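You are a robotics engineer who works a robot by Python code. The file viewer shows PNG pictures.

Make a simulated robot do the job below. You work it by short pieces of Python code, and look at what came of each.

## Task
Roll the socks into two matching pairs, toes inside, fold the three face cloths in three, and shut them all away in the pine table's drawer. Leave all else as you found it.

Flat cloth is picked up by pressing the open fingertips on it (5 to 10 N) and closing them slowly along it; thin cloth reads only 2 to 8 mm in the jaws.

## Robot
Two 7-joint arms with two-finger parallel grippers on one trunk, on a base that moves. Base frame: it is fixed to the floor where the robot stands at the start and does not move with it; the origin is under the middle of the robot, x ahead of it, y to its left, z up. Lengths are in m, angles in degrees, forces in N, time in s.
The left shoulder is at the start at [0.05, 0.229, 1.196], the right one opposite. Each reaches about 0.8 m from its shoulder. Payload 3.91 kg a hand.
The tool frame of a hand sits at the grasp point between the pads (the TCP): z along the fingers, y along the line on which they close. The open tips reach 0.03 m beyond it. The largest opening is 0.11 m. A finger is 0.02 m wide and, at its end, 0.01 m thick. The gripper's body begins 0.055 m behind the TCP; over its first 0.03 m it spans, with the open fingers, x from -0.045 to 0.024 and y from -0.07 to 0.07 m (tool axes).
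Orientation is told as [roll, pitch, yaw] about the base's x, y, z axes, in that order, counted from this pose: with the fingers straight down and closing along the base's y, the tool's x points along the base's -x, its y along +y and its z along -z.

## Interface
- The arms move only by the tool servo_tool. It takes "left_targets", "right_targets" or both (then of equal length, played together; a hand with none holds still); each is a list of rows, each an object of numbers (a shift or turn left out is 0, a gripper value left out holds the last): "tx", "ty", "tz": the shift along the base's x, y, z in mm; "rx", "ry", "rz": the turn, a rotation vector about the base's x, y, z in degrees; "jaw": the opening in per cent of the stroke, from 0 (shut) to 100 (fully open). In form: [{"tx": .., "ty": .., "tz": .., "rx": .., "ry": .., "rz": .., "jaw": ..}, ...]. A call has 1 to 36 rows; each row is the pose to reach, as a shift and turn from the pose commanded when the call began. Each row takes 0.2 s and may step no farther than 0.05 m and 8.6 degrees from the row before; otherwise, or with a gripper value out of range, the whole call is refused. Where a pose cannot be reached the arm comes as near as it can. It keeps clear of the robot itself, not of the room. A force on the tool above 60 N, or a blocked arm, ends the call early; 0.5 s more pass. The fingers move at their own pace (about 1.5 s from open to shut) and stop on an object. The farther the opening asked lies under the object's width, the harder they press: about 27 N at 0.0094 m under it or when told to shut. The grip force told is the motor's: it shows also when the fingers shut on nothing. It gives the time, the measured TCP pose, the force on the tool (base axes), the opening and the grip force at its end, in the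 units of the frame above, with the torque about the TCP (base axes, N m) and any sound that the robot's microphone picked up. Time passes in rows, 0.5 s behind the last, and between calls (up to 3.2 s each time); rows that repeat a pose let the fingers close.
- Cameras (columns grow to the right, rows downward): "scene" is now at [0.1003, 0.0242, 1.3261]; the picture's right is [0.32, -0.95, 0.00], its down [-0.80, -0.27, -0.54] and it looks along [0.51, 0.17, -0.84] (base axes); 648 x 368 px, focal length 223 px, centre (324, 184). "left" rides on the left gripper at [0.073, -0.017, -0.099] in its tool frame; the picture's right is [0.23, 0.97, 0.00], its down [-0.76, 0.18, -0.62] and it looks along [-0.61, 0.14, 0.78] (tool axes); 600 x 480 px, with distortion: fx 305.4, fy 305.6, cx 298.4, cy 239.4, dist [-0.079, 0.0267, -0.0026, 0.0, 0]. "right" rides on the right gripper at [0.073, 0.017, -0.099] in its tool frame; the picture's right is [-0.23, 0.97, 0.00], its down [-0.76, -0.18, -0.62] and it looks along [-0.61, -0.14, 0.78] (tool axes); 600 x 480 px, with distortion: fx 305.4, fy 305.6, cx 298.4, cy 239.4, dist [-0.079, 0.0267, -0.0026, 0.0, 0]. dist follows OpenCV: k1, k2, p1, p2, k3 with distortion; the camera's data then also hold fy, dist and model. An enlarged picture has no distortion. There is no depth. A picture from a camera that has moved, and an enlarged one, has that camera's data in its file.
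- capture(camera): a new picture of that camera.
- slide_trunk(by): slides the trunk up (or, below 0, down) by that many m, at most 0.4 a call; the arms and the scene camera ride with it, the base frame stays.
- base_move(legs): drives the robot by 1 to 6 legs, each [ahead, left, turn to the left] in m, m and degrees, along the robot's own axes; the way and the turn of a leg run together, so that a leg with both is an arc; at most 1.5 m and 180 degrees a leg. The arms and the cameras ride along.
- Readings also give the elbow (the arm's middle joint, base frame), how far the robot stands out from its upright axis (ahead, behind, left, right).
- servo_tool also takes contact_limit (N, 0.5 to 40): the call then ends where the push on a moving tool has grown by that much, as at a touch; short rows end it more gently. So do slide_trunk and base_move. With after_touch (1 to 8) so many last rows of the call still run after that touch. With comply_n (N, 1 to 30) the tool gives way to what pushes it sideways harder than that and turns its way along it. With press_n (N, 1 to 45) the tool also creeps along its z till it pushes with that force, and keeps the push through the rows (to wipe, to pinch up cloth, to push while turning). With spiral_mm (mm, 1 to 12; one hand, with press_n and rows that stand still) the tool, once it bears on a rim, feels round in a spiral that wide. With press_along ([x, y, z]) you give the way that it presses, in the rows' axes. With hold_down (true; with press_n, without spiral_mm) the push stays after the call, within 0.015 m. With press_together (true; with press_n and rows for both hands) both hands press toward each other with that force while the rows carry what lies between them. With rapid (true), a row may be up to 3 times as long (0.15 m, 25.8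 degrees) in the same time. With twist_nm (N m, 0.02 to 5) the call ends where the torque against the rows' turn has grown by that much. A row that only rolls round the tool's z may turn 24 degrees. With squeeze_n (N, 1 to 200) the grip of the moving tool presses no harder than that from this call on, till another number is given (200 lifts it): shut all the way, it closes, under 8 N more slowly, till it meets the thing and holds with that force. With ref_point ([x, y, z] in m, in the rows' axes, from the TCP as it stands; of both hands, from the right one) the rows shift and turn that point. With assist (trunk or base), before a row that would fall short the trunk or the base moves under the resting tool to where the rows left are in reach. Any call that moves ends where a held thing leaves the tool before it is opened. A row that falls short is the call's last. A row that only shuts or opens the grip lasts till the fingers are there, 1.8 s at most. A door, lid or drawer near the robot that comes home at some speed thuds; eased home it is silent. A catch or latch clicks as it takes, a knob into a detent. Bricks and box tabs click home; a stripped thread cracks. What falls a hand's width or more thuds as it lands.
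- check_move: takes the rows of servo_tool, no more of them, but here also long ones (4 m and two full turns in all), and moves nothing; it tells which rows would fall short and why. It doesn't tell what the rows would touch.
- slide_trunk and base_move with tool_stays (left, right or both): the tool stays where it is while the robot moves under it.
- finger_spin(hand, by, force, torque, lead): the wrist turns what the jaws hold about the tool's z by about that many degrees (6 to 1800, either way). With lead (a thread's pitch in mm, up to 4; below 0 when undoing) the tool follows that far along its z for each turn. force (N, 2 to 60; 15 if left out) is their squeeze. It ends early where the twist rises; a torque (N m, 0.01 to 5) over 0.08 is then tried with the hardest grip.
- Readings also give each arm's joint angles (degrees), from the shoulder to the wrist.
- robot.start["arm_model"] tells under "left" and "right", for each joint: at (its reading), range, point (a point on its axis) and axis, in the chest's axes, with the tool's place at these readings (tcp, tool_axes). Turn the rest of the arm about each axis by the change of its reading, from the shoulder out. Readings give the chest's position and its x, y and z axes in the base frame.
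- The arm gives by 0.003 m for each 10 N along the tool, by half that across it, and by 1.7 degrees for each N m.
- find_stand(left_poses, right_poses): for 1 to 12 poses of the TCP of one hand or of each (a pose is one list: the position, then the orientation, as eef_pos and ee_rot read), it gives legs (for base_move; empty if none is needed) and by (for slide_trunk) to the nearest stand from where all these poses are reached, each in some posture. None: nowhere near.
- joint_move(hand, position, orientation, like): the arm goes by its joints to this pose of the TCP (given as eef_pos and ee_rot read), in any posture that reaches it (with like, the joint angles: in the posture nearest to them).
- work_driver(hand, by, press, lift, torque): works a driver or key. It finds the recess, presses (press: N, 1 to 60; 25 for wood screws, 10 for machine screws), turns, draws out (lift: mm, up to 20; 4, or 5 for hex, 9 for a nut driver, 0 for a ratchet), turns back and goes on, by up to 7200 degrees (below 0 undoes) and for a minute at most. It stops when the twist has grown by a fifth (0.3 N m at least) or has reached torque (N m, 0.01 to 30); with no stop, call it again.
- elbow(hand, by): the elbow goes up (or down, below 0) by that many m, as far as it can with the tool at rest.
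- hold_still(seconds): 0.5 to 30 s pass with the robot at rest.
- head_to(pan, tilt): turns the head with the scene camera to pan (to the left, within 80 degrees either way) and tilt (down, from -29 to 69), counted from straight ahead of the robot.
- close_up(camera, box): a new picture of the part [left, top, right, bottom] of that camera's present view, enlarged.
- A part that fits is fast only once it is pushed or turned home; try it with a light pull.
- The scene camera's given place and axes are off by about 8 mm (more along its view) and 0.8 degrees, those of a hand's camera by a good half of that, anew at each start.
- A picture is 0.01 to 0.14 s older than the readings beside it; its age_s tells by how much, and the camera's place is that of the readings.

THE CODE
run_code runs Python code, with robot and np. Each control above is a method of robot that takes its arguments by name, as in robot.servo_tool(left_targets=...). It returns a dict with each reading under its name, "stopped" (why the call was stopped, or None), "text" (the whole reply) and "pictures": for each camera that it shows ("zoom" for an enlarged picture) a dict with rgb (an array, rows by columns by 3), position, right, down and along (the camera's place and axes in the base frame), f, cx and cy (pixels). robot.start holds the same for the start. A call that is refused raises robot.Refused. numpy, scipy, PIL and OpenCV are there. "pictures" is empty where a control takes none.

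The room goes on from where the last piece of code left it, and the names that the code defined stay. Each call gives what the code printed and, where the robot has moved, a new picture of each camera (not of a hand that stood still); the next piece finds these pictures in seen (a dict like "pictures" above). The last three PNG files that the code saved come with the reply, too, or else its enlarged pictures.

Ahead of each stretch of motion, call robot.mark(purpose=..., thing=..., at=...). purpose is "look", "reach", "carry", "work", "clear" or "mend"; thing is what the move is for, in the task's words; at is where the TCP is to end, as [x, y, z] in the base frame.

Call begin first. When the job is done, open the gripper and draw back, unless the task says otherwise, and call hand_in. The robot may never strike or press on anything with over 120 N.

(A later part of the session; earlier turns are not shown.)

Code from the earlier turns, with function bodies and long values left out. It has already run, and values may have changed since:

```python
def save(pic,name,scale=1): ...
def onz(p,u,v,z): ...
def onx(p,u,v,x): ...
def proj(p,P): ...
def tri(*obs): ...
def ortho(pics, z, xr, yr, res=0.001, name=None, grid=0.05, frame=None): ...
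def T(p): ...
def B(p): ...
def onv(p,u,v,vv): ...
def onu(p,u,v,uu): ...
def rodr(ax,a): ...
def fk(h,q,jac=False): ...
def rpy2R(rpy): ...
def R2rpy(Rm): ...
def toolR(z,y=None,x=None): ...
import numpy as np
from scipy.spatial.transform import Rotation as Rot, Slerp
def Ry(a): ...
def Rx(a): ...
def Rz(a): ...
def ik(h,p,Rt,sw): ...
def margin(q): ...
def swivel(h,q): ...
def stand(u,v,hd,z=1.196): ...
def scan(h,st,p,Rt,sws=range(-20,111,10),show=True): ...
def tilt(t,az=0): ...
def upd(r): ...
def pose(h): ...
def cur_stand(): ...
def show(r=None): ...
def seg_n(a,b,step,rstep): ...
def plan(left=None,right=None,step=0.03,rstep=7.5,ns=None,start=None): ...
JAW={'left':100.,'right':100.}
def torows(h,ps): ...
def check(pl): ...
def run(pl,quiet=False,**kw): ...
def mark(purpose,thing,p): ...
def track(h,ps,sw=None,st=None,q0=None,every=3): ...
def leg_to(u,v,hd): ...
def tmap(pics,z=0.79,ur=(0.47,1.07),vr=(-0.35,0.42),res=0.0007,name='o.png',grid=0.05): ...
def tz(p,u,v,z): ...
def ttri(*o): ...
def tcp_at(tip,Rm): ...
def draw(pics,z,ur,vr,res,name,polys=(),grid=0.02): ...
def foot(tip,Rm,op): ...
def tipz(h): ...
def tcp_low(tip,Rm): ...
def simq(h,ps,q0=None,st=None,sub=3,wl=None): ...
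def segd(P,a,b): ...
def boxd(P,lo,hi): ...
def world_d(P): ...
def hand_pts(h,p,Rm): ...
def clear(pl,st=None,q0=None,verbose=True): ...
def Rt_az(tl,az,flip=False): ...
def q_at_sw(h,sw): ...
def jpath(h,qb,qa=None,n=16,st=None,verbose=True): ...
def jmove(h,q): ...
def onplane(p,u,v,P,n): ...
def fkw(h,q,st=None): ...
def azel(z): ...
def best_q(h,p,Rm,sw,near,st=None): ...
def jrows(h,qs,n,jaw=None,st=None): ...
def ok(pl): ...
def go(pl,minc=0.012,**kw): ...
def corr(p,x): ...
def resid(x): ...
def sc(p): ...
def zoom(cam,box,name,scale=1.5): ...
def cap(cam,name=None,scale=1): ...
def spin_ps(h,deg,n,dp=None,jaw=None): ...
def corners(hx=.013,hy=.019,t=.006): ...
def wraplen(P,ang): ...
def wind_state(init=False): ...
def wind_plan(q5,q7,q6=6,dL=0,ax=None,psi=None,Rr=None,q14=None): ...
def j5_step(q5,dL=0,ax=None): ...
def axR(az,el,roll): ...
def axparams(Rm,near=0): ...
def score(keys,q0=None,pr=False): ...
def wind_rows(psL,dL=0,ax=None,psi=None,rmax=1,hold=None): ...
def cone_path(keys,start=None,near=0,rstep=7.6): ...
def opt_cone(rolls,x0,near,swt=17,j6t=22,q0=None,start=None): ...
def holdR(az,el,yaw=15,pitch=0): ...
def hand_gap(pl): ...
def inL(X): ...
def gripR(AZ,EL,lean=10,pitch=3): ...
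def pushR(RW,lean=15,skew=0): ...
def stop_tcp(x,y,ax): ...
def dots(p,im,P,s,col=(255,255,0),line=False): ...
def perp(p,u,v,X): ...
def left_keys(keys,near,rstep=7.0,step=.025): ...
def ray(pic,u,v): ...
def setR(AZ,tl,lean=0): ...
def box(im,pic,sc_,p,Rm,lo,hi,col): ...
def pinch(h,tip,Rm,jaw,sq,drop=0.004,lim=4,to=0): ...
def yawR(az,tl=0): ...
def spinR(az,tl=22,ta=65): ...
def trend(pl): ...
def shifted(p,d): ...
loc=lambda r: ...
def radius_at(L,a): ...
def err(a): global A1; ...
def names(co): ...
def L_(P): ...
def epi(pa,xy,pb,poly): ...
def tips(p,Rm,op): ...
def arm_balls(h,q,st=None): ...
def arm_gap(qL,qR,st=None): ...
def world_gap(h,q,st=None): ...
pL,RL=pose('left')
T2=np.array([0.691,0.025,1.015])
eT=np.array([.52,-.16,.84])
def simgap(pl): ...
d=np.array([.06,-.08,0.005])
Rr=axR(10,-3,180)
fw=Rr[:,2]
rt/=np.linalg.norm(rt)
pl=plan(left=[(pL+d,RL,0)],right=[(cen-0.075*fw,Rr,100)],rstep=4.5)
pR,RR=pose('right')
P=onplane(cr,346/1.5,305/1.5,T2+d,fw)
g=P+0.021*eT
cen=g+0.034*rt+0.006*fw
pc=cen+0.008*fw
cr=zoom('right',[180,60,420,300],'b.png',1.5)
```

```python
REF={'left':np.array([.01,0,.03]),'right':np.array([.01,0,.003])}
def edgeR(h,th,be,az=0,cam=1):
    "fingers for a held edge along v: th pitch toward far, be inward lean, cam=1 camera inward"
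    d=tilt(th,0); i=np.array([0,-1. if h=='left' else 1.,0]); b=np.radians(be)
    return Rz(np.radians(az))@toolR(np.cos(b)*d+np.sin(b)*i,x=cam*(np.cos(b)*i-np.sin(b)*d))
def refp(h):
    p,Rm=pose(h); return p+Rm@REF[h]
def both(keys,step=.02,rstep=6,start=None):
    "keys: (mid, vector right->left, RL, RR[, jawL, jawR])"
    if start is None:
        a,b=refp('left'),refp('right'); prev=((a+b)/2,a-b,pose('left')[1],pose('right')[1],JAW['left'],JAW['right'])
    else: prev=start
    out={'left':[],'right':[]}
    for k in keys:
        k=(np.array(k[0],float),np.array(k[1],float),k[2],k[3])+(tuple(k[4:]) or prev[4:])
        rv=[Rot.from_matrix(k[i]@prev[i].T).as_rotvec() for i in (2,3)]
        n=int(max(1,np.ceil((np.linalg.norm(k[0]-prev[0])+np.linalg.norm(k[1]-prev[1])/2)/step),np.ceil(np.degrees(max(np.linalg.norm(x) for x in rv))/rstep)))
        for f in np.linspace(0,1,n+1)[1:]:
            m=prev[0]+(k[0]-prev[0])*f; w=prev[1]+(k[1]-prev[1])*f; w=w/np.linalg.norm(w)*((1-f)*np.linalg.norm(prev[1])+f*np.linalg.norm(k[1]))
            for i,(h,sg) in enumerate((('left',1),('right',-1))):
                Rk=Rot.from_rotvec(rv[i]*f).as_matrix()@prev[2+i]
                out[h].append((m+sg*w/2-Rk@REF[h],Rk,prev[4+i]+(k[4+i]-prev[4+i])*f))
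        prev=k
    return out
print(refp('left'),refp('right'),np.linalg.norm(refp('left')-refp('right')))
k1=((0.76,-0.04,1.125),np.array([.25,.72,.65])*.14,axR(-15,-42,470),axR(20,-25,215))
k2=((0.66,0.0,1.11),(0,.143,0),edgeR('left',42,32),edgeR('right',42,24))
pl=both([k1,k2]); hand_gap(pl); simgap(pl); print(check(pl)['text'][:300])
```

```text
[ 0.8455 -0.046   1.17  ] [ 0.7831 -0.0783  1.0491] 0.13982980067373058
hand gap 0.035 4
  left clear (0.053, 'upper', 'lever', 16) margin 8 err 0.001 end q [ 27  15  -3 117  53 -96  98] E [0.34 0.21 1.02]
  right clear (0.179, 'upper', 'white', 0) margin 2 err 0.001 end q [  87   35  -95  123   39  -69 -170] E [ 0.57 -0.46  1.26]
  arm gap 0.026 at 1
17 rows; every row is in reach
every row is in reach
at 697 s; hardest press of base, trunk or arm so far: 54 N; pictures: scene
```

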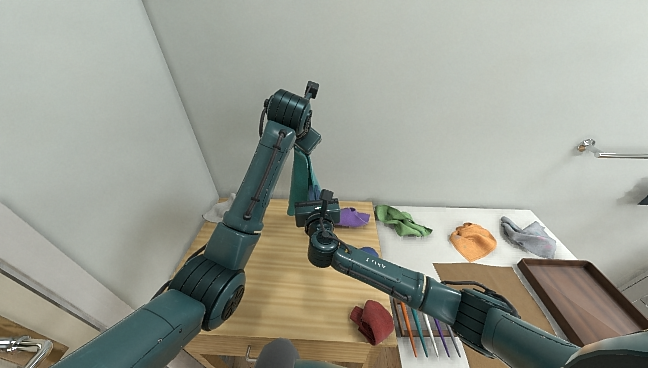

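```python
stn=cur_stand()
for nm,ref,th,be in (('hang',(0.60,-.07,1.10),40,24),('lay',(0.68,-.07,0.89),10,24),('fold',(0.56,-.07,0.83),42,20)):
    Rm=edgeR('right',th,be); print(nm); scan('right',stn,np.array(ref)-Rm@REF['right'],Rm,range(30,111,20))
for nm,ref,th,be in (('hang',(0.60,.07,1.10),40,32),('lay',(0.68,.07,0.88),10,32),('fold',(0.56,.07,0.82),42,28)):
    Rm=edgeR('left',th,be); print('L',nm); scan('left',stn,np.array(ref)-Rm@REF['left'],Rm,range(0,41,10))
```

```text
hang
   30 [  31   13  -45  132   12 -101  148] m12 E [ 0.45 -0.37  1.02]
   50 [ 45  24 -59 132  22 -96 166] m6 E [ 0.51 -0.42  1.08]
   50 [  45   24  -59  132 -158   96  -14] m6 E [ 0.51 -0.42  1.08]
   70 [  64   31  -76  132 -149   87    3] m12 E [ 0.55 -0.44  1.16]
   90 [  85   32  -96  132   36  -77 -162] m10 E [ 0.57 -0.45  1.25]
   90 [  85   32  -96  132 -144   77   18] m12 E [ 0.57 -0.45  1.25]
   110 [ 105   27 -115  132   39  -66 -146] m12 E [ 0.57 -0.42  1.34]
   110 [ 105   27 -115  132 -141   66   34] m12 E [ 0.57 -0.42  1.34]
lay
   30 [ 28  12 -39  87  36 -77 136] m35 E [ 0.44 -0.37  1.02]
   30 [  28   12  -39   87 -144   77  -44] m20 E [ 0.44 -0.37  1.02]
   50 [ 39  21 -57  87  47 -68 147] m25 E [ 0.49 -0.41  1.06]
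   50 [  39   21  -57   87 -133   68  -33] m31 E [ 0.49 -0.41  1.06]
   70 [ 52  27 -77  87  57 -57 156] m16 E [ 0.53 -0.43  1.11]
   70 [  52   27  -77   87 -123   57  -24] m41 E [ 0.53 -0.43  1.11]
   90 [ 67  27 -99  87  66 -45 165] m7 E [ 0.56 -0.42  1.17]
   90 [  67   27  -99   87 -114   45  -15] m48 E [ 0.56 -0.42  1.17]
   110 [  81   23 -120   87 -106   32   -7] m27 E [ 0.58 -0.4   1.23]
fold
   30 [ 10  22 -65 104 -19 -59 168] m4 E [ 0.36 -0.43  0.99]
   30 [ 10  22 -65 104 161  59 -12] m3 E [ 0.36 -0.43  0.99]
   70 [  44   25 -104  104  -10  -67 -157] m15 E [ 0.49 -0.42  1.07]
   90 [  59   18 -123  104   -4  -69 -140] m24 E [ 0.54 -0.38  1.11]
   110 [  71    8 -138  104    2  -70 -123] m9 E [ 0.57 -0.33  1.16]
L hang
   0 [  20    3    7  129   46 -112   92] m3 E [0.32 0.14 0.99]
   0 [  20    3    7  129 -134  112  -88] m3 E [0.32 0.14 0.99]
   10 [  19   11    3  129   52 -105   99] m10 E [0.3  0.19 1.  ]
   10 [  19   11    3  129 -128  105  -81] m10 E [0.3  0.19 1.  ]
   20 [ 19  20  -2 129  57 -97 104] m15 E [0.29 0.23 1.01]
   20 [  19   20   -2  129 -123   97  -76] m15 E [0.29 0.23 1.01]
   30 [ 19  29  -7 129  62 -89 109] m15 E [0.28 0.27 1.03]
   30 [  19   29   -7  129 -118   89  -71] m15 E [0.28 0.27 1.03]
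   40 [ 21  38 -12 129  65 -81 113] m15 E [0.27 0.31 1.06]
   40 [  21   38  -12  129 -115   81  -67] m15 E [0.27 0.31 1.06]
L lay
   0 [ 27   1   1  75  34 -98  82] m17 E [0.36 0.14 1.01]
   0 [  27    1    1   75 -146   98  -98] m17 E [0.36 0.14 1.01]
   10 [ 28   7  -7  75  42 -94  87] m21 E [0.35 0.16 1.02]
   10 [  28    7   -7   75 -138   94  -93] m21 E [0.35 0.16 1.02]
   20 [ 29  13 -15  75  50 -90  91] m25 E [0.35 0.19 1.02]
   20 [  29   13  -15   75 -130   90  -89] m25 E [0.35 0.19 1.02]
   30 [ 31  18 -23  75  58 -85  95] m30 E [0.35 0.22 1.03]
   30 [  31   18  -23   75 -122   85  -85] m30 E [0.35 0.22 1.03]
   40 [ 34  24 -33  75  65 -80  98] m35 E [0.35 0.25 1.05]
   40 [  34   24  -33   75 -115   80  -82] m35 E [0.35 0.25 1.05]
L fold
   0 [-14  -2   8 105  44 -67  52] m21 E [0.15 0.09 0.97]
   0 [ -14   -2    8  105 -136   67 -128] m21 E [0.15 0.09 0.97]
   10 [-14   6   2 105  47 -61  58] m29 E [0.14 0.13 0.98]
   10 [ -14    6    2  105 -133   61 -122] m29 E [0.14 0.13 0.98]
   20 [-14  14  -4 105  49 -55  64] m37 E [0.13 0.16 0.98]
   20 [ -14   14   -4  105 -131   55 -116] m33 E [0.13 0.16 0.98]
   30 [-13  21 -11 105  51 -49  71] m39 E [0.13 0.2  0.99]
   30 [ -13   21  -11  105 -129   49 -109] m35 E [0.13 0.2  0.99]
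   40 [-11  29 -18 105  52 -43  78] m39 E [0.14 0.24 1.01]
   40 [ -11   29  -18  105 -128   43 -102] m36 E [0.14 0.24 1.01]
at 697 s; hardest press of base, trunk or arm so far: 54 N; pictures: none, as the robot has not moved
```

```python
def eL(th,be=32,tw=0): return edgeR('left',th,be)@Rz(np.radians(tw))
def eR(th,be=26,tw=20): return edgeR('right',th,be)@Rz(np.radians(tw))
print(axparams(eR(42,26,0),270),axparams(eR(42,26,20),270))
k1=((0.76,-0.04,1.125),np.array([.25,.72,.65])*.14,axR(-15,-42,470),axR(24,-22,208))
k2=((0.64,0.0,1.10),(0,.143,0),eL(45),eR(45))
k3=((0.60,0.0,1.03),(0,.15,0),eL(42),eR(42))
k4=((0.69,0.0,0.92),(0,.15,0),eL(35),eR(35))
k5=((0.57,0.0,0.83),(0,.15,0),eL(42,26),eR(42,22))
pl=both([k1,k2,k3,k4,k5]); hand_gap(pl); simgap(pl); w,o=clear(pl,verbose=False)
for a,b in list(zip(o['left'],o['right']))[::3]: print(np.round(a[0]).astype(int),np.round(b[0]).astype(int))
```

```text
(np.float64(36.088491435054934), np.float64(-41.90782063539082), np.float64(244.04037958617062)) (np.float64(36.088491435054934), np.float64(-41.90782063539082), np.float64(224.04037958617062))
hand gap 0.038 0
  left clear (0.024, 'body', 'table', 38) margin 8 err 0.001 end q [-13  14  -5 107  46 -56  68] E [0.14 0.17 0.98]
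  right clear (0.017, 'body', 'table', 37) margin 6 err 0.000 end q [  31   28  -88  103  -14  -60 -150] E [ 0.44 -0.45  1.04]
  arm gap 0.028 at 0
[ 52 -15 -25  82  -7 -88 157] [  35   19  -61   95  -41  -58 -104]
[ 50  -7 -24  92   4 -91 140] [  39   26  -64  104  -25  -59 -121]
[ 49   0 -23  98  16 -94 124] [  46   31  -68  111   -8  -62 -136]
[ 44   5 -19 106  26 -95 115] [  51   34  -70  117    3  -66 -146]
[ 35  10 -13 114  36 -95 109] [  55   36  -72  122   11  -70 -153]
[ 27  14  -7 120  46 -93 102] [  59   35  -74  126   20  -75 -160]
[ 18  17  -2 123  53 -92  96] [  60   34  -76  128   23  -79 -162]
[  9  17   0 125  53 -88  92] [  54   34  -80  129   17  -78 -160]
[  8  16  -2 118  51 -84  88] [  52   35  -81  123   16  -70 -160]
[ 12  15  -5 106  50 -80  84] [  51   34  -82  112   18  -61 -163]
[ 17  13  -7  93  49 -77  79] [  51   32  -82  100   22  -51 -166]
[  5  13  -6 100  47 -70  77] [  43   31  -84  104    8  -55 -159]
[ -6  14  -5 105  46 -62  72] [  35   29  -86  104   -5  -58 -154]
at 697 s; hardest press of base, trunk or arm so far: 54 N; pictures: none, as the robot has not moved
```

```python
pl=both([k1,k2]); mark('work','teal face cloth',pl['right'][-1][0])
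r=go(pl)
z1=zoom('scene',[210,170,370,310],'a.png',2)
```

```text
left clear (0.048, 'upper', 'lever', 17) margin 8 err 0.001 end q [ 21  17  -2 122  53 -93  97] E [0.31 0.21 1.01]
  right clear (0.178, 'upper', 'white', 0) margin 9 err 0.000 end q [  61   33  -74  127   25  -79 -163] E [ 0.54 -0.46  1.15]
18 rows; every row is in reach
left p [0.6261 0.0952 1.115 ] z [ 0.6  -0.53 -0.6 ] x [-0.37 -0.85  0.38] open 0.0025 grip 14.3 F [-0.2 -2.  -1.4] q [ 21  16  -2 123  53 -93  97] E [0.309 0.211 1.007] sw 16
right p [ 0.6386 -0.081   1.0957] z [ 0.64  0.44 -0.63] x [-0.05  0.85  0.53] open 0.0033 grip 14.3 F [-0.9  1.8 -1.8] q [  67   34  -80  128   27  -77 -159] E [ 0.551 -0.46   1.178] sw 75
t 700.7 chest [ 0.191  -0.1305  1.278 ] hd [0.2177, -0.0772, 25.6] out [0.5, 0.3, 0.38, 0.45]
  > left joints allow a turn about the tool's z of: [290.0, -90.0]
  > right joints allow a turn about the tool's z of: [200.0, -80.0]
  > hardest press of base, trunk or arm so far: 54 N
  > stops so far: 1
at 701 s; hardest press of base, trunk or arm so far: 54 N; pictures: scene, right, left, a.png
```

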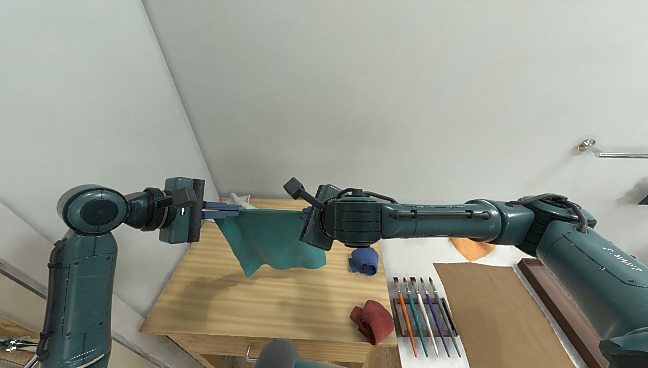

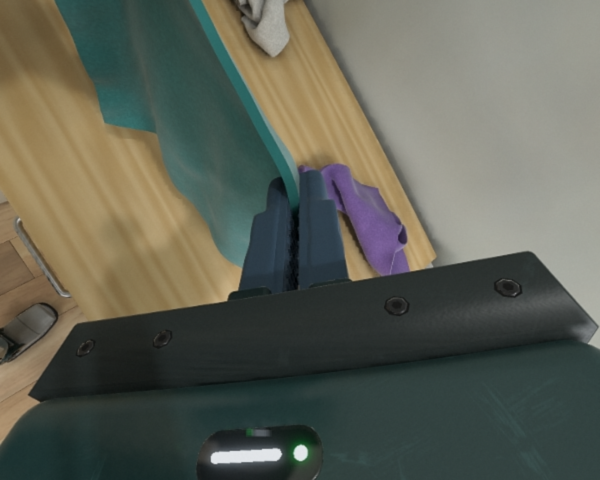

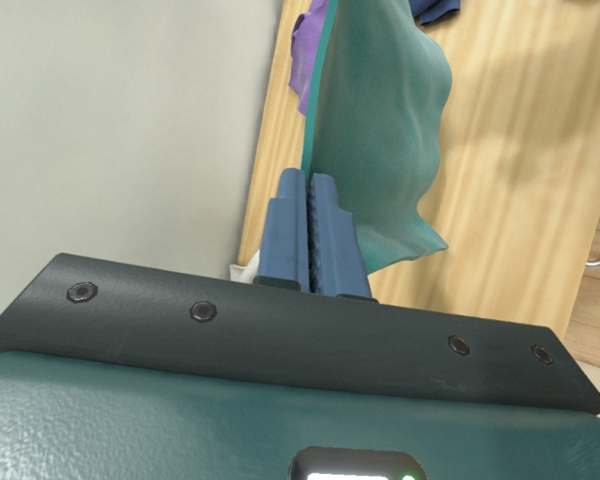

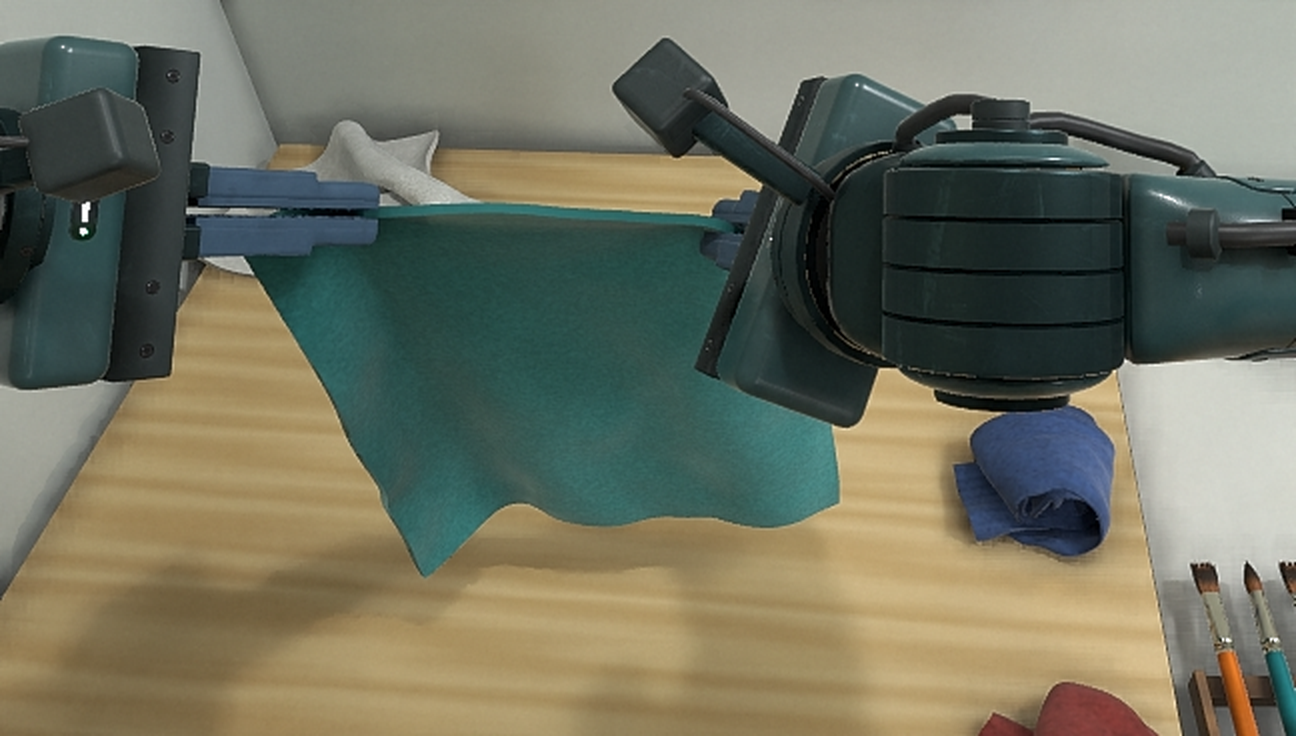

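```python
cl=seen['left']; cr=seen['right']
C4,e=ttri((z1,425/2,577/2),(cl,447,247),(cr,105,122)); print(C4,e, ttri((cl,447,247),(cr,105,122)))
for z in (C4[2]-.01,C4[2],C4[2]+.01): print(tz(z1,839/2,503/2,z))
print(refp('left'),refp('right'))
print('corner1',onplane(z1,247/2,258/2,refp('left'),pose('left')[1][:,1]))
```

```text
[0.618  0.0989 0.8491] 0.0064 (array([0.6185, 0.0936, 0.8636]), np.float64(0.0023))
[ 0.6712 -0.1163  0.8391]
[ 0.6651 -0.1164  0.8491]
[ 0.659  -0.1164  0.8591]
[0.6405 0.0709 1.1008] [ 0.64   -0.0713  1.0991]
corner1 [ 0.3297 -0.0999  1.4151]
at 701 s; hardest press of base, trunk or arm so far: 54 N; pictures: none, as the robot has not moved
```

```python
V0=0.005
ka=((0.595,V0,1.065),(0,.146,0),eL(42),eR(42))
kb=((0.605,V0,1.02),(0,.146,0),eL(40),eR(40))
kc=((0.565,V0,0.975),(0,.146,0),eL(36),eR(36))
kd=((0.575,V0,0.945),(0,.146,0),eL(36),eR(36))
pl=both([ka,kb,kc,kd],step=.012); hand_gap(pl); simgap(pl); print(check(pl)['text'][:300])
```

```text
hand gap 0.094 0
  left clear (0.048, 'upper', 'lever', 2) margin 16 err 0.000 end q [ -3  17   0 120  52 -81  84] E [0.19 0.19 0.98]
  right clear (0.127, 'body', 'table', 17) margin 12 err 0.000 end q [  50   33  -92  122    9  -69 -150] E [ 0.51 -0.46  1.1 ]
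  arm gap 0.089 at 0
18 rows; every row is in reach
every row is in reach
at 704 s; hardest press of base, trunk or arm so far: 54 N; pictures: scene
```

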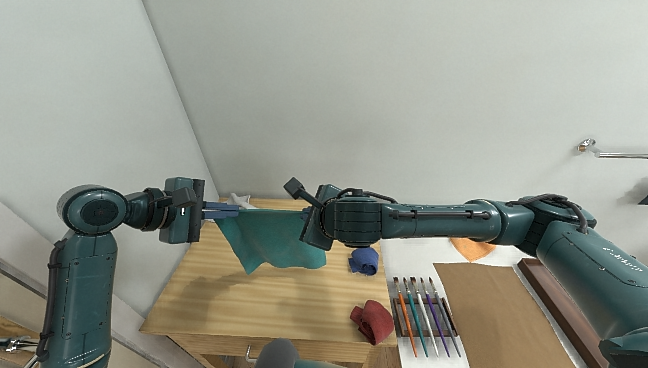

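```python
ka=((0.572,V0,1.058),(0,.146,0),eL(40),eR(40))
kb=((0.62,V0,1.018),(0,.146,0),eL(38),eR(38))
kc=((0.625,V0,0.99),(0,.146,0),eL(38),eR(38))
pl=both([ka,kb,kc],step=.014); mark('work','teal face cloth',pl['right'][-1][0])
r=go(pl)
z1=zoom('scene',[210,220,370,350],'a.png',2)
```

```text
left clear (0.047, 'upper', 'lever', 2) margin 12 err 0.000 end q [  9  16  -3 116  51 -85  88] E [0.25 0.2  0.99]
  right clear (0.168, 'body', 'table', 13) margin 10 err 0.000 end q [  57   34  -87  120   18  -67 -155] E [ 0.53 -0.46  1.13]
14 rows; every row is in reach
left p [0.6127 0.1021 1.0055] z [ 0.52 -0.53 -0.67] x [-0.33 -0.85  0.42] open 0.0025 grip 14.4 F [-0.6 -4.2 -1.3] q [  9  17  -3 115  52 -85  88] E [0.251 0.203 0.988] sw 19
right p [ 0.6226 -0.0772  0.9865] z [ 0.55  0.44 -0.71] x [0.02 0.84 0.54] open 0.0033 grip 14.2 F [-1.2  4.2 -1.8] q [  57   34  -88  120   18  -67 -154] E [ 0.53  -0.461  1.134] sw 74
t 707.6 chest [ 0.1909 -0.1304  1.2781] hd [0.2177, -0.0772, 25.6] out [0.49, 0.3, 0.38, 0.44]
  > left joints allow a turn about the tool's z of: [280.0, -80.0]
  > right joints allow a turn about the tool's z of: [190.0, -80.0]
  > hardest press of base, trunk or arm so far: 54 N
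  > stops so far: 1
at 708 s; hardest press of base, trunk or arm so far: 54 N; pictures: scene, right, left, a.png
```

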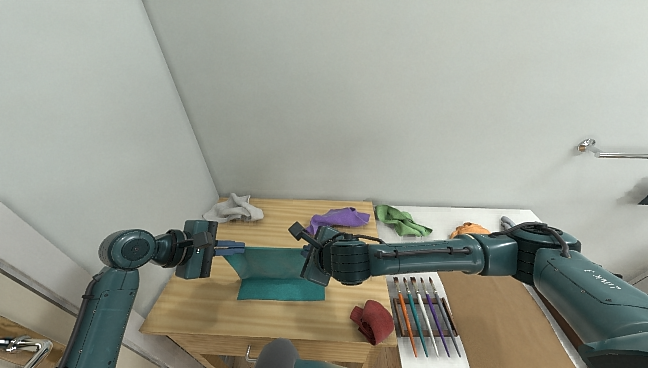

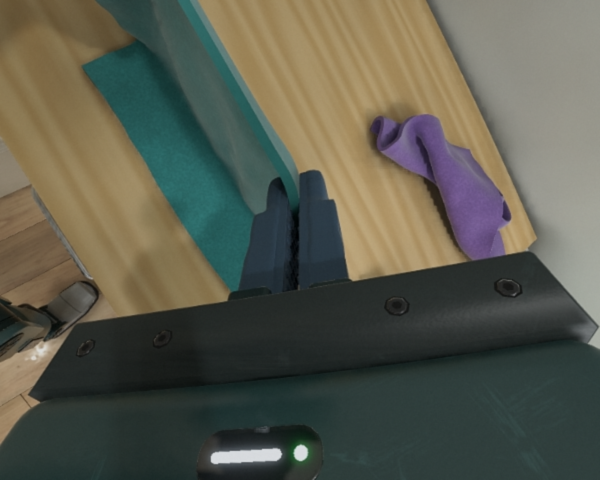

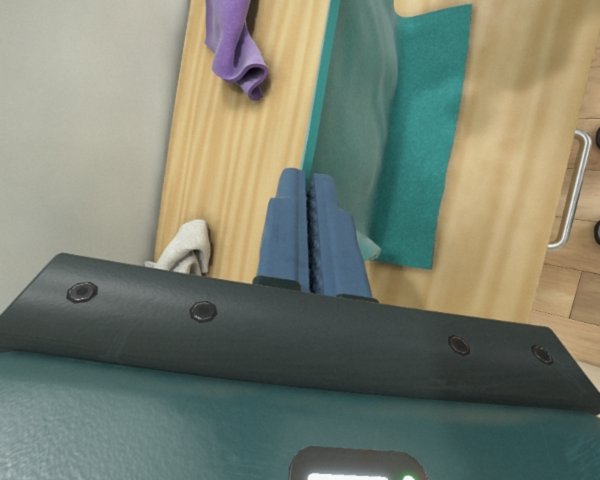

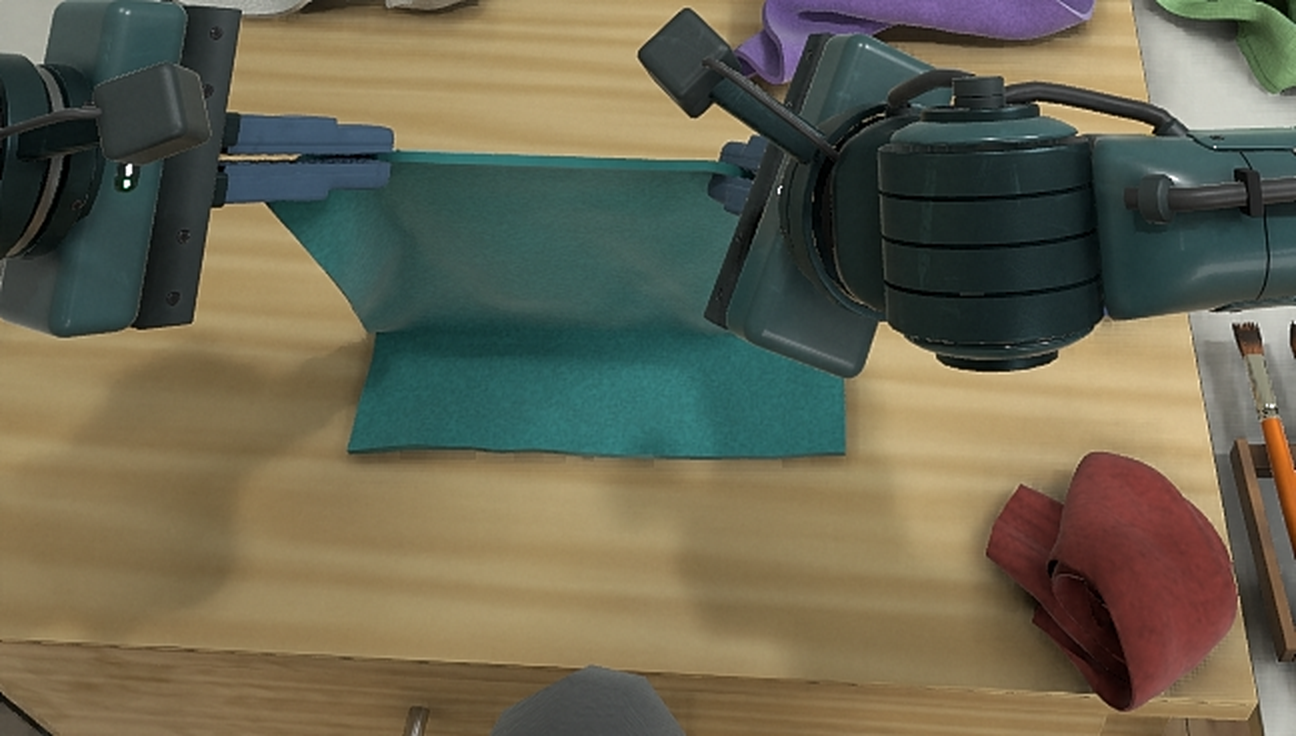

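```python
cl=seen['left']; cr=seen['right']
print('scene',tz(z1,349/2,451/2,.805),tz(z1,845/2,454/2,.805)); print('left',tz(cl,432,268,.805),tz(cl,472,4,.805)); print('right',tz(cr,83,66,.805))
print('table edge',tz(z1,300/2,652/2,.801),tz(z1,900/2,683/2,.801), tz(cl,543,270,.801),tz(cl,575,120,.801))
def low(h,Rm,op=.003):
    t=min((Rm@np.array([x,y,.03]))[2] for x in(-.01,.01) for y in(-op/2-.01,op/2+.01)); b,c=hand_pts(h,np.zeros(3),Rm); return round(t,4),round(b[:,2].min()-t,4)
for th in (20,28,35):
    print(th,low('left',eL(th,20)),low('right',eR(th,15,30)),low('right',eR(th,25,30)))
stn=cur_stand()
for u in (0.70,0.58):
    Rm=eR(28,22,30); print(u); scan('right',stn,tcp_at((u,-.07,.81),Rm),Rm,range(50,111,20))
```

```text
scene [0.5767 0.1299 0.805 ] [ 0.5856 -0.1151  0.805 ]
left [0.5778 0.123  0.805 ] [ 0.5921 -0.1208  0.805 ]
right [0.5848 0.1303 0.805 ]
table edge [0.492  0.1233 0.801 ] [ 0.4914 -0.1427  0.801 ] [0.4929 0.1036 0.801 ] [ 0.4972 -0.0192  0.801 ]
20 (np.float64(-0.0336), np.float64(0.0438)) (np.float64(-0.0331), np.float64(0.0536)) (np.float64(-0.0318), np.float64(0.0487))
28 (np.float64(-0.0333), np.float64(0.0325)) (np.float64(-0.0333), np.float64(0.0403)) (np.float64(-0.0321), np.float64(0.0356))
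35 (np.float64(-0.0325), np.float64(0.0221)) (np.float64(-0.0329), np.float64(0.0279)) (np.float64(-0.0319), np.float64(0.0236))
0.7
   50 [  32   21  -62   85 -158   53    3] m6 E [ 0.46 -0.41  1.03]
   70 [  46   25  -83   85   26  -47 -160] m12 E [ 0.51 -0.42  1.08]
   70 [  46   25  -83   85 -154   47   20] m10 E [ 0.51 -0.42  1.08]
   90 [  60   24 -104   85   28  -41 -143] m29 E [ 0.55 -0.41  1.13]
   90 [  60   24 -104   85 -152   41   37] m12 E [ 0.55 -0.41  1.13]
   110 [  73   19 -124   85   27  -35 -123] m23 E [ 0.57 -0.38  1.18]
   110 [  73   19 -124   85 -153   35   57] m11 E [ 0.57 -0.38  1.18]
0.58
   50 [  26   27  -75  105    7  -61 -156] m16 E [ 0.43 -0.45  1.03]
   70 [  44   28  -96  105   10  -59 -138] m34 E [ 0.49 -0.44  1.07]
   90 [  61   24 -116  105   11  -56 -119] m31 E [ 0.54 -0.41  1.13]
   110 [  74   15 -133  105   12  -53 -100] m14 E [ 0.58 -0.36  1.18]
at 708 s; hardest press of base, trunk or arm so far: 54 N; pictures: none, as the robot has not moved
```

```python
RLp,RRp=eL(28,22),eR(28,22,30)
pLp=tcp_low((0.672,0.085,0.813),RLp); pRp=tcp_low((0.699,-0.061,0.813),RRp)
a,b=pLp+RLp@REF['left'],pRp+RRp@REF['right']; print(a,b,np.linalg.norm(a-b))
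w=(a-b)/np.linalg.norm(a-b)*0.142; m=(a+b)/2
kd=((0.665,0.006,0.945),(-.004,.143,0),eL(36,30),eR(36,26,24))
ke=((0.70,0.007,0.895),(-.006,.143,0),eL(32,26),eR(32,24,28))
kf=((0.698,0.007,0.855),(-.008,.142,-.008),RLp,RRp)
kg=(m,w,RLp,RRp)
pl=both([kd,ke,kf,kg],step=.012); hand_gap(pl); mark('work','teal face cloth',pl['right'][-1][0])
r=go(pl)
z1=zoom('scene',[210,220,370,350],'a.png',2)
```

```text
[0.6702 0.0757 0.8196] [ 0.6901 -0.0631  0.8455] 0.14260565469659287
hand gap 0.068 16
  left clear (0.037, 'body', 'table', 19) margin 31 err 0.000 end q [ 13  11 -13  86  36 -69  83] E [0.28 0.17 0.98]
  right clear (0.046, 'body', 'table', 19) margin 15 err 0.000 end q [  50   24  -88   86   27  -47 -155] E [ 0.52 -0.42  1.09]
20 rows; every row is in reach
left p [0.6594 0.096  0.8421] z [ 0.44 -0.37 -0.82] x [-0.18 -0.93  0.33] open 0.0025 grip 13.5 F [-0.  -3.8  0.5] q [ 13  11 -13  86  36 -69  83] E [0.276 0.172 0.984] sw 16
right p [ 0.686  -0.0711  0.8435] z [ 0.43  0.37 -0.82] x [0.29 0.81 0.52] open 0.0034 grip 14.6 F [-1.3  3.9 -1.6] q [  53   24  -91   86   28  -47 -154] E [ 0.528 -0.414  1.102] sw 78
t 712.5 chest [ 0.1908 -0.1304  1.2774] hd [0.2177, -0.0772, 25.6] out [0.54, 0.3, 0.34, 0.4]
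  > left joints allow a turn about the tool's z of: [360.0, -60.0]
  > right joints allow a turn about the tool's z of: [200.0, -80.0]
  > hardest press of base, trunk or arm so far: 54 N
  > stops so far: 1
at 712 s; hardest press of base, trunk or arm so far: 54 N; pictures: scene, right, left, a.png
```

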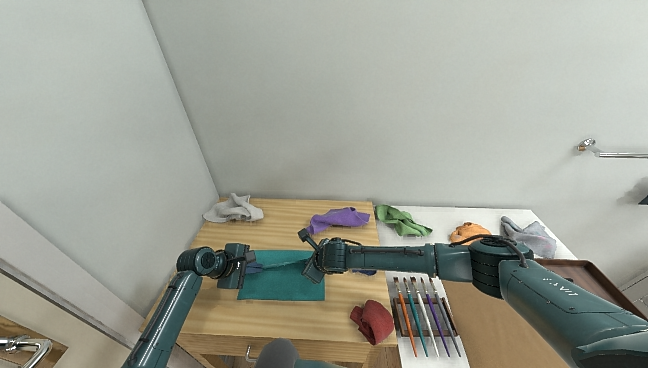

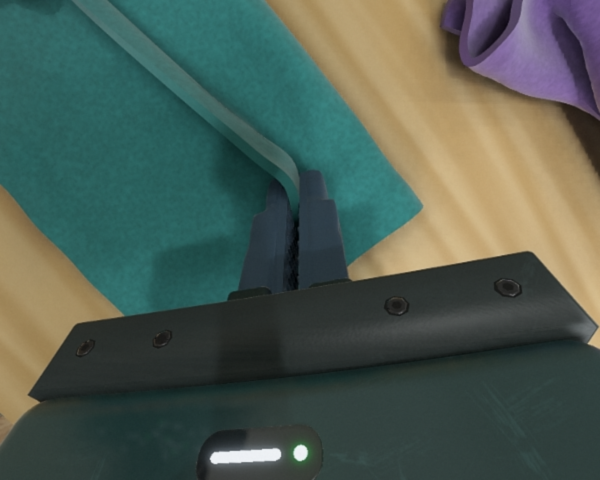

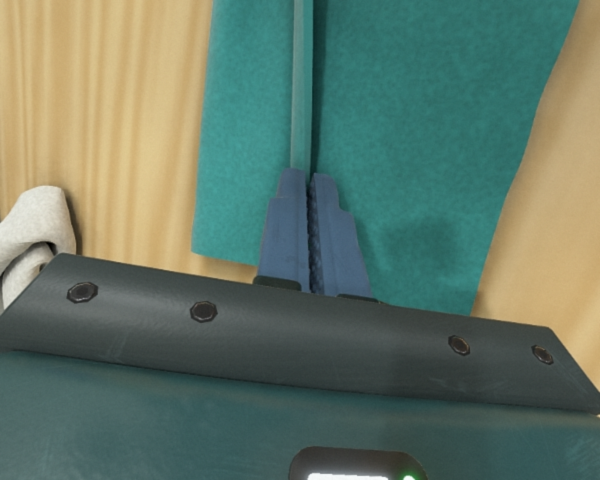

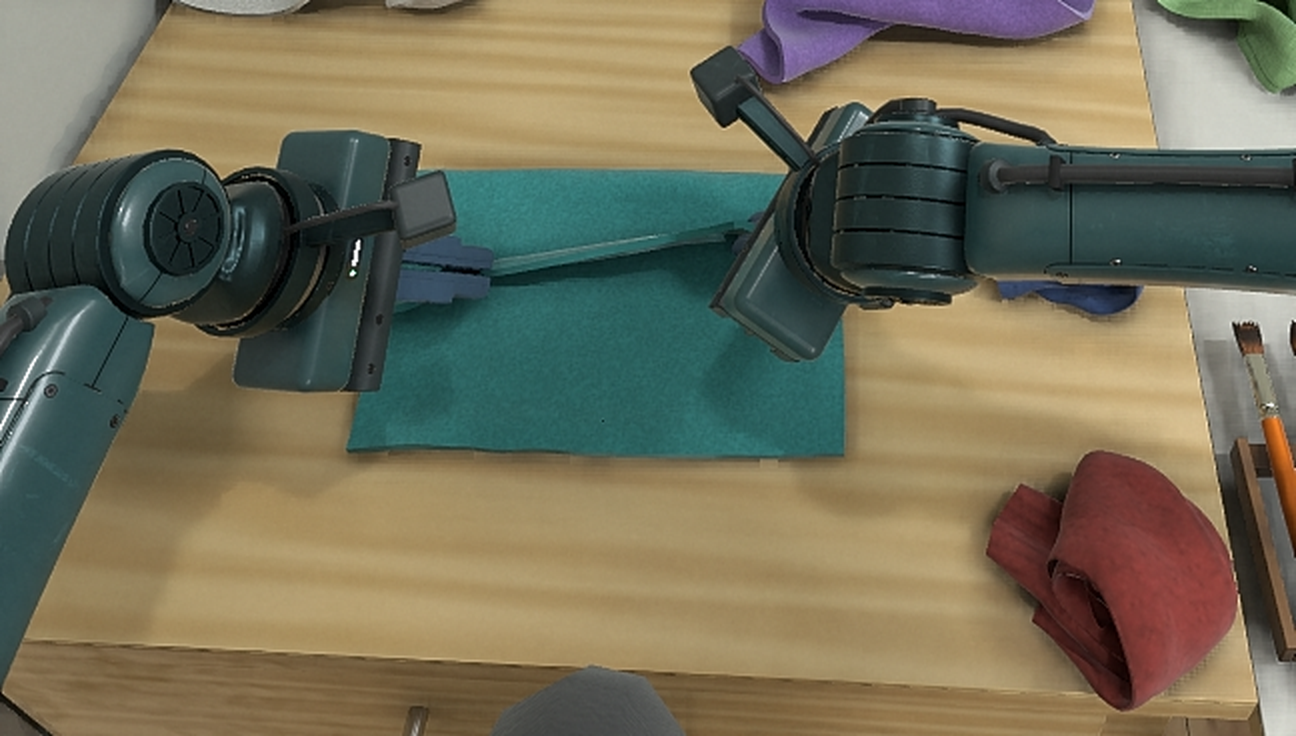

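```python
cl=seen['left']; cr=seen['right']
print('apex',tz(cl,192,252,.815),tz(cl,214,3,.815),tz(cr,423,208,.815),tz(cr,268,3,.815))
print('near',tz(z1,347/2,451/2,.805),tz(z1,844/2,456/2,.805))
pL,RL=pose('left'); pR,RR=pose('right'); print(tipz('left'),tipz('right'))
dz=np.array([0,0,-0.005]); cl_=np.array([0,.0008,0])
pl=plan(left=[(pL+dz-cl_,RLp,0),(pL+dz-cl_,RLp,0)],right=[(pR+dz+cl_,RRp,0),(pR+dz+cl_,RRp,0)],ns=[2,6])
r=run(pl,press_n=3.5,press_along=[0,0,-1]); print(tipz('left'),tipz('right'))
```

```text
apex [0.7327 0.1348 0.815 ] [0.7401 0.0011 0.815 ] [ 0.747  -0.1072  0.815 ] [0.7467 0.0206 0.815 ]
near [0.5762 0.1307 0.805 ] [ 0.5842 -0.1146  0.805 ]
0.8089723092767815 0.8108716069318203
left p [0.6588 0.0956 0.8346] z [ 0.44 -0.37 -0.82] x [-0.18 -0.93  0.33] open 0.0025 grip 14.2 F [-0.7 -3.5  2.8] q [ 12  11 -13  85  36 -68  82] E [0.275 0.171 0.983] sw 16
right p [ 0.6864 -0.0701  0.839 ] z [ 0.44  0.38 -0.82] x [0.29 0.8  0.52] open 0.0034 grip 14.5 F [-0.3  4.4  1.8] q [  52   24  -91   85   27  -46 -153] E [ 0.526 -0.413  1.099] sw 78
t 714.4 chest [ 0.1904 -0.1305  1.2773] hd [0.2177, -0.0772, 25.6] out [0.54, 0.3, 0.34, 0.4]
  > left_mean force: [0.62, -3.34, 1.82]
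  > right_mean force: [-1.49, 3.23, 4.69]
  > left joints allow a turn about the tool's z of: [360.0, -60.0]
  > right joints allow a turn about the tool's z of: [190.0, -80.0]
  > hardest press of base, trunk or arm so far: 54 N
  > stops so far: 1
0.8014723092767816 0.8064263233079262
at 714 s; hardest press of base, trunk or arm so far: 54 N; pictures: scene, right, left
```

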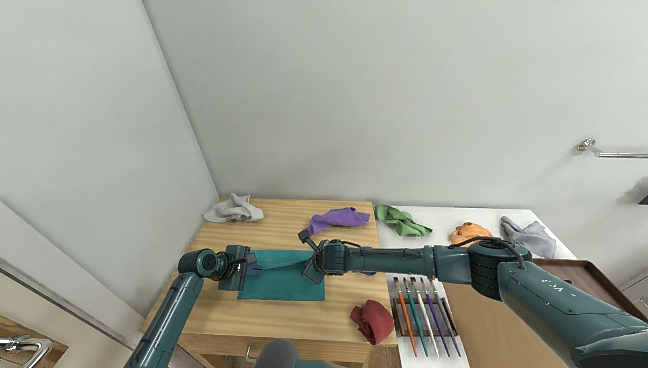

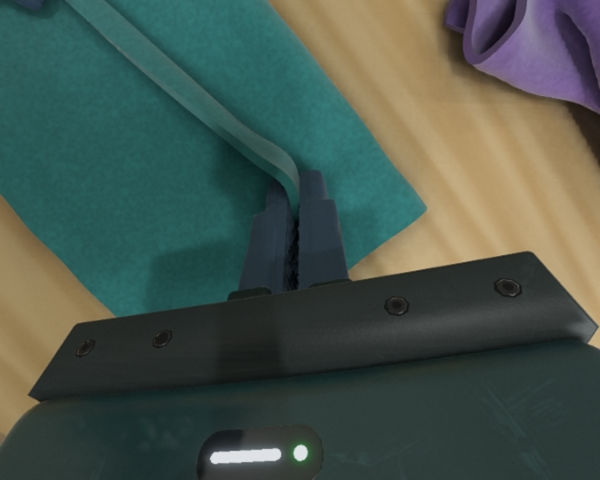

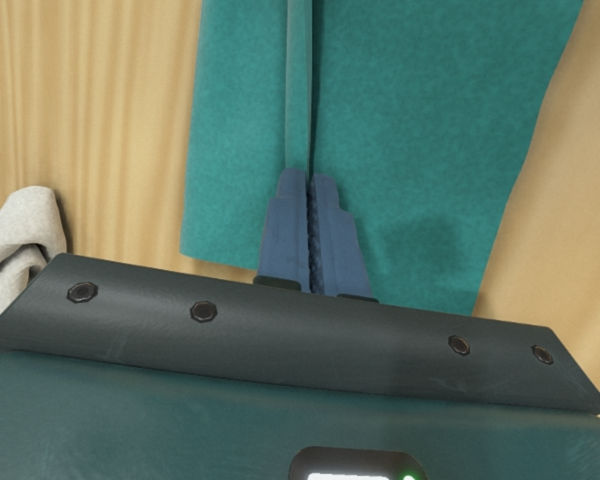

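```python
pL,RL=pose('left'); pR,RR=pose('right')
pl=plan(left=[(pL+[-0.115,0,0],RL,0)],right=[(pR+[-0.12,0,0],RR,0)],step=.012)
mark('work','teal face cloth',pl['right'][-1][0])
r=go(pl,press_n=3,press_along=[0,0,-1]); print(tipz('left'),tipz('right'))
z1=zoom('scene',[210,250,370,368],'a.png',2)
```

```text
left clear (0.031, 'body', 'table', 6) margin 34 err 0.000 end q [ -9  16 -10 107  36 -68  85] E [0.16 0.18 0.98]
  right clear (0.042, 'body', 'table', 0) margin 21 err 0.000 end q [  43   27  -93  105   10  -60 -140] E [ 0.49 -0.43  1.07]
10 rows; every row is in reach
left p [0.5447 0.0959 0.8352] z [ 0.44 -0.37 -0.82] x [-0.18 -0.93  0.33] open 0.0025 grip 13.5 F [ 0.7 -2.7  3.2] q [ -9  16  -9 108  36 -68  85] E [0.161 0.179 0.979] sw 21
right p [ 0.568  -0.0708  0.8387] z [ 0.44  0.37 -0.82] x [0.29 0.8  0.52] open 0.0034 grip 14.1 F [0.8 2.6 3.8] q [  43   27  -94  104   10  -60 -139] E [ 0.492 -0.433  1.068] sw 67
t 716.9 chest [ 0.1907 -0.1306  1.2773] hd [0.2177, -0.0772, 25.6] out [0.43, 0.3, 0.37, 0.41]
  > left joints allow a turn about the tool's z of: [360.0, -60.0]
  > right joints allow a turn about the tool's z of: [160.0, -90.0]
  > hardest press of base, trunk or arm so far: 54 N
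  > stops so far: 1
0.8020869198172973 0.8061186357759565
at 717 s; hardest press of base, trunk or arm so far: 54 N; pictures: scene, right, left, a.png
```

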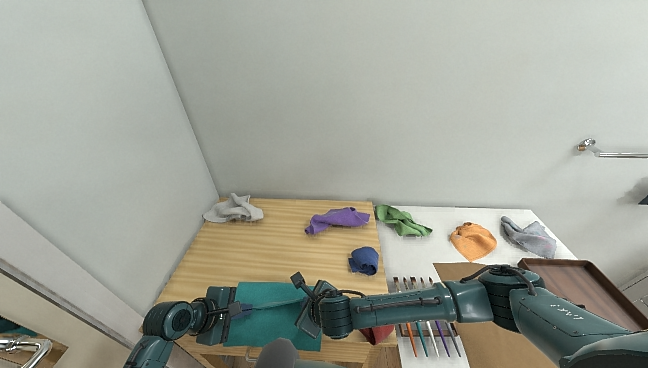

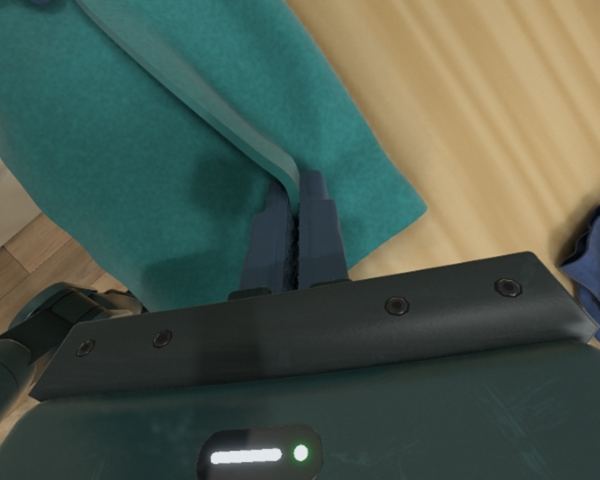

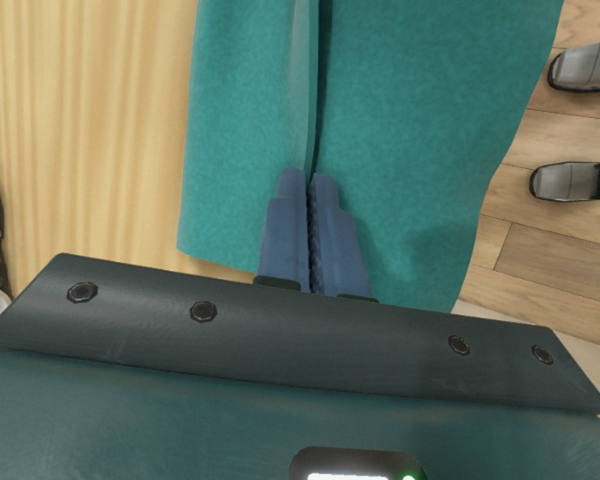

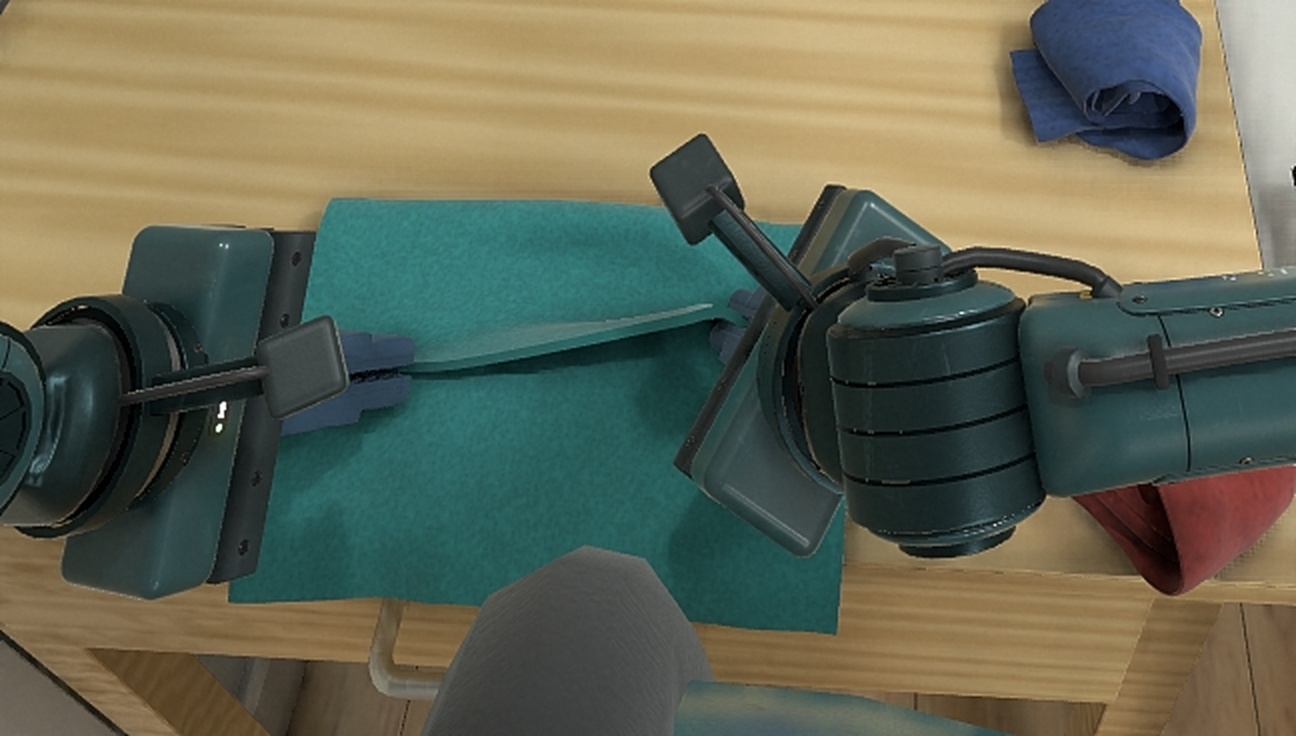

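```python
pL,RL=pose('left'); pR,RR=pose('right')
up5=np.array([0,0,.007])
WLs=[(pL+up5*.5,RL,12),(pL+up5+[-0.008,0,0.002],RL,24),(pL+up5-0.03*RL[:,2]+[-0.02,0,0],RL,35),((0.47,0.125,0.89),eL(42,14),42)]
WRs=[(pR+up5*.5,RR,12),(pR+up5+[-0.012,0,0.002],RR,24),(pR+up5-0.03*RR[:,2]+[-0.03,0,0],RR,35),((0.50,-0.115,0.90),eR(38,26,60),42)]
pl=plan(left=WLs,right=WRs,ns=[2,2,3,0],step=.02); mark('clear','teal face cloth',WRs[-1][0])
r=go(pl)
z1=zoom('scene',[210,250,370,368],'a.png',2)
```

```text
left clear (0.043, 'body', 'table', 0) margin 15 err 0.000 end q [-32  18   0 129  31 -54  82] E [0.05 0.18 1.02]
  right clear (0.05, 'body', 'table', 0) margin 17 err 0.001 end q [  29   38  -89  127  -11  -70 -113] E [ 0.43 -0.5   1.05]
11 rows; every row is in reach
left p [0.4693 0.1252 0.8884] z [ 0.64 -0.25 -0.73] x [-0.16 -0.97  0.19] open 0.0466 grip 0.0 F [-0.2 -1.6 -1. ] q [-32  18   0 129  31 -55  82] E [0.047 0.176 1.017] sw 29
right p [ 0.4987 -0.1159  0.8977] z [ 0.55  0.44 -0.71] x [0.55 0.45 0.7 ] open 0.0465 grip 0.0 F [-1.1  1.5 -1.8] q [  28   38  -89  127  -12  -70 -112] E [ 0.432 -0.496  1.051] sw 53
t 719.8 chest [ 0.1912 -0.1303  1.2773] hd [0.2177, -0.0771, 25.6] out [0.36, 0.3, 0.39, 0.46]
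  > left joints allow a turn about the tool's z of: [360.0, -50.0]
  > right joints allow a turn about the tool's z of: [120.0, -120.0]
  > hardest press of base, trunk or arm so far: 54 N
  > stops so far: 1
at 720 s; hardest press of base, trunk or arm so far: 54 N; pictures: scene, right, left, a.png
```

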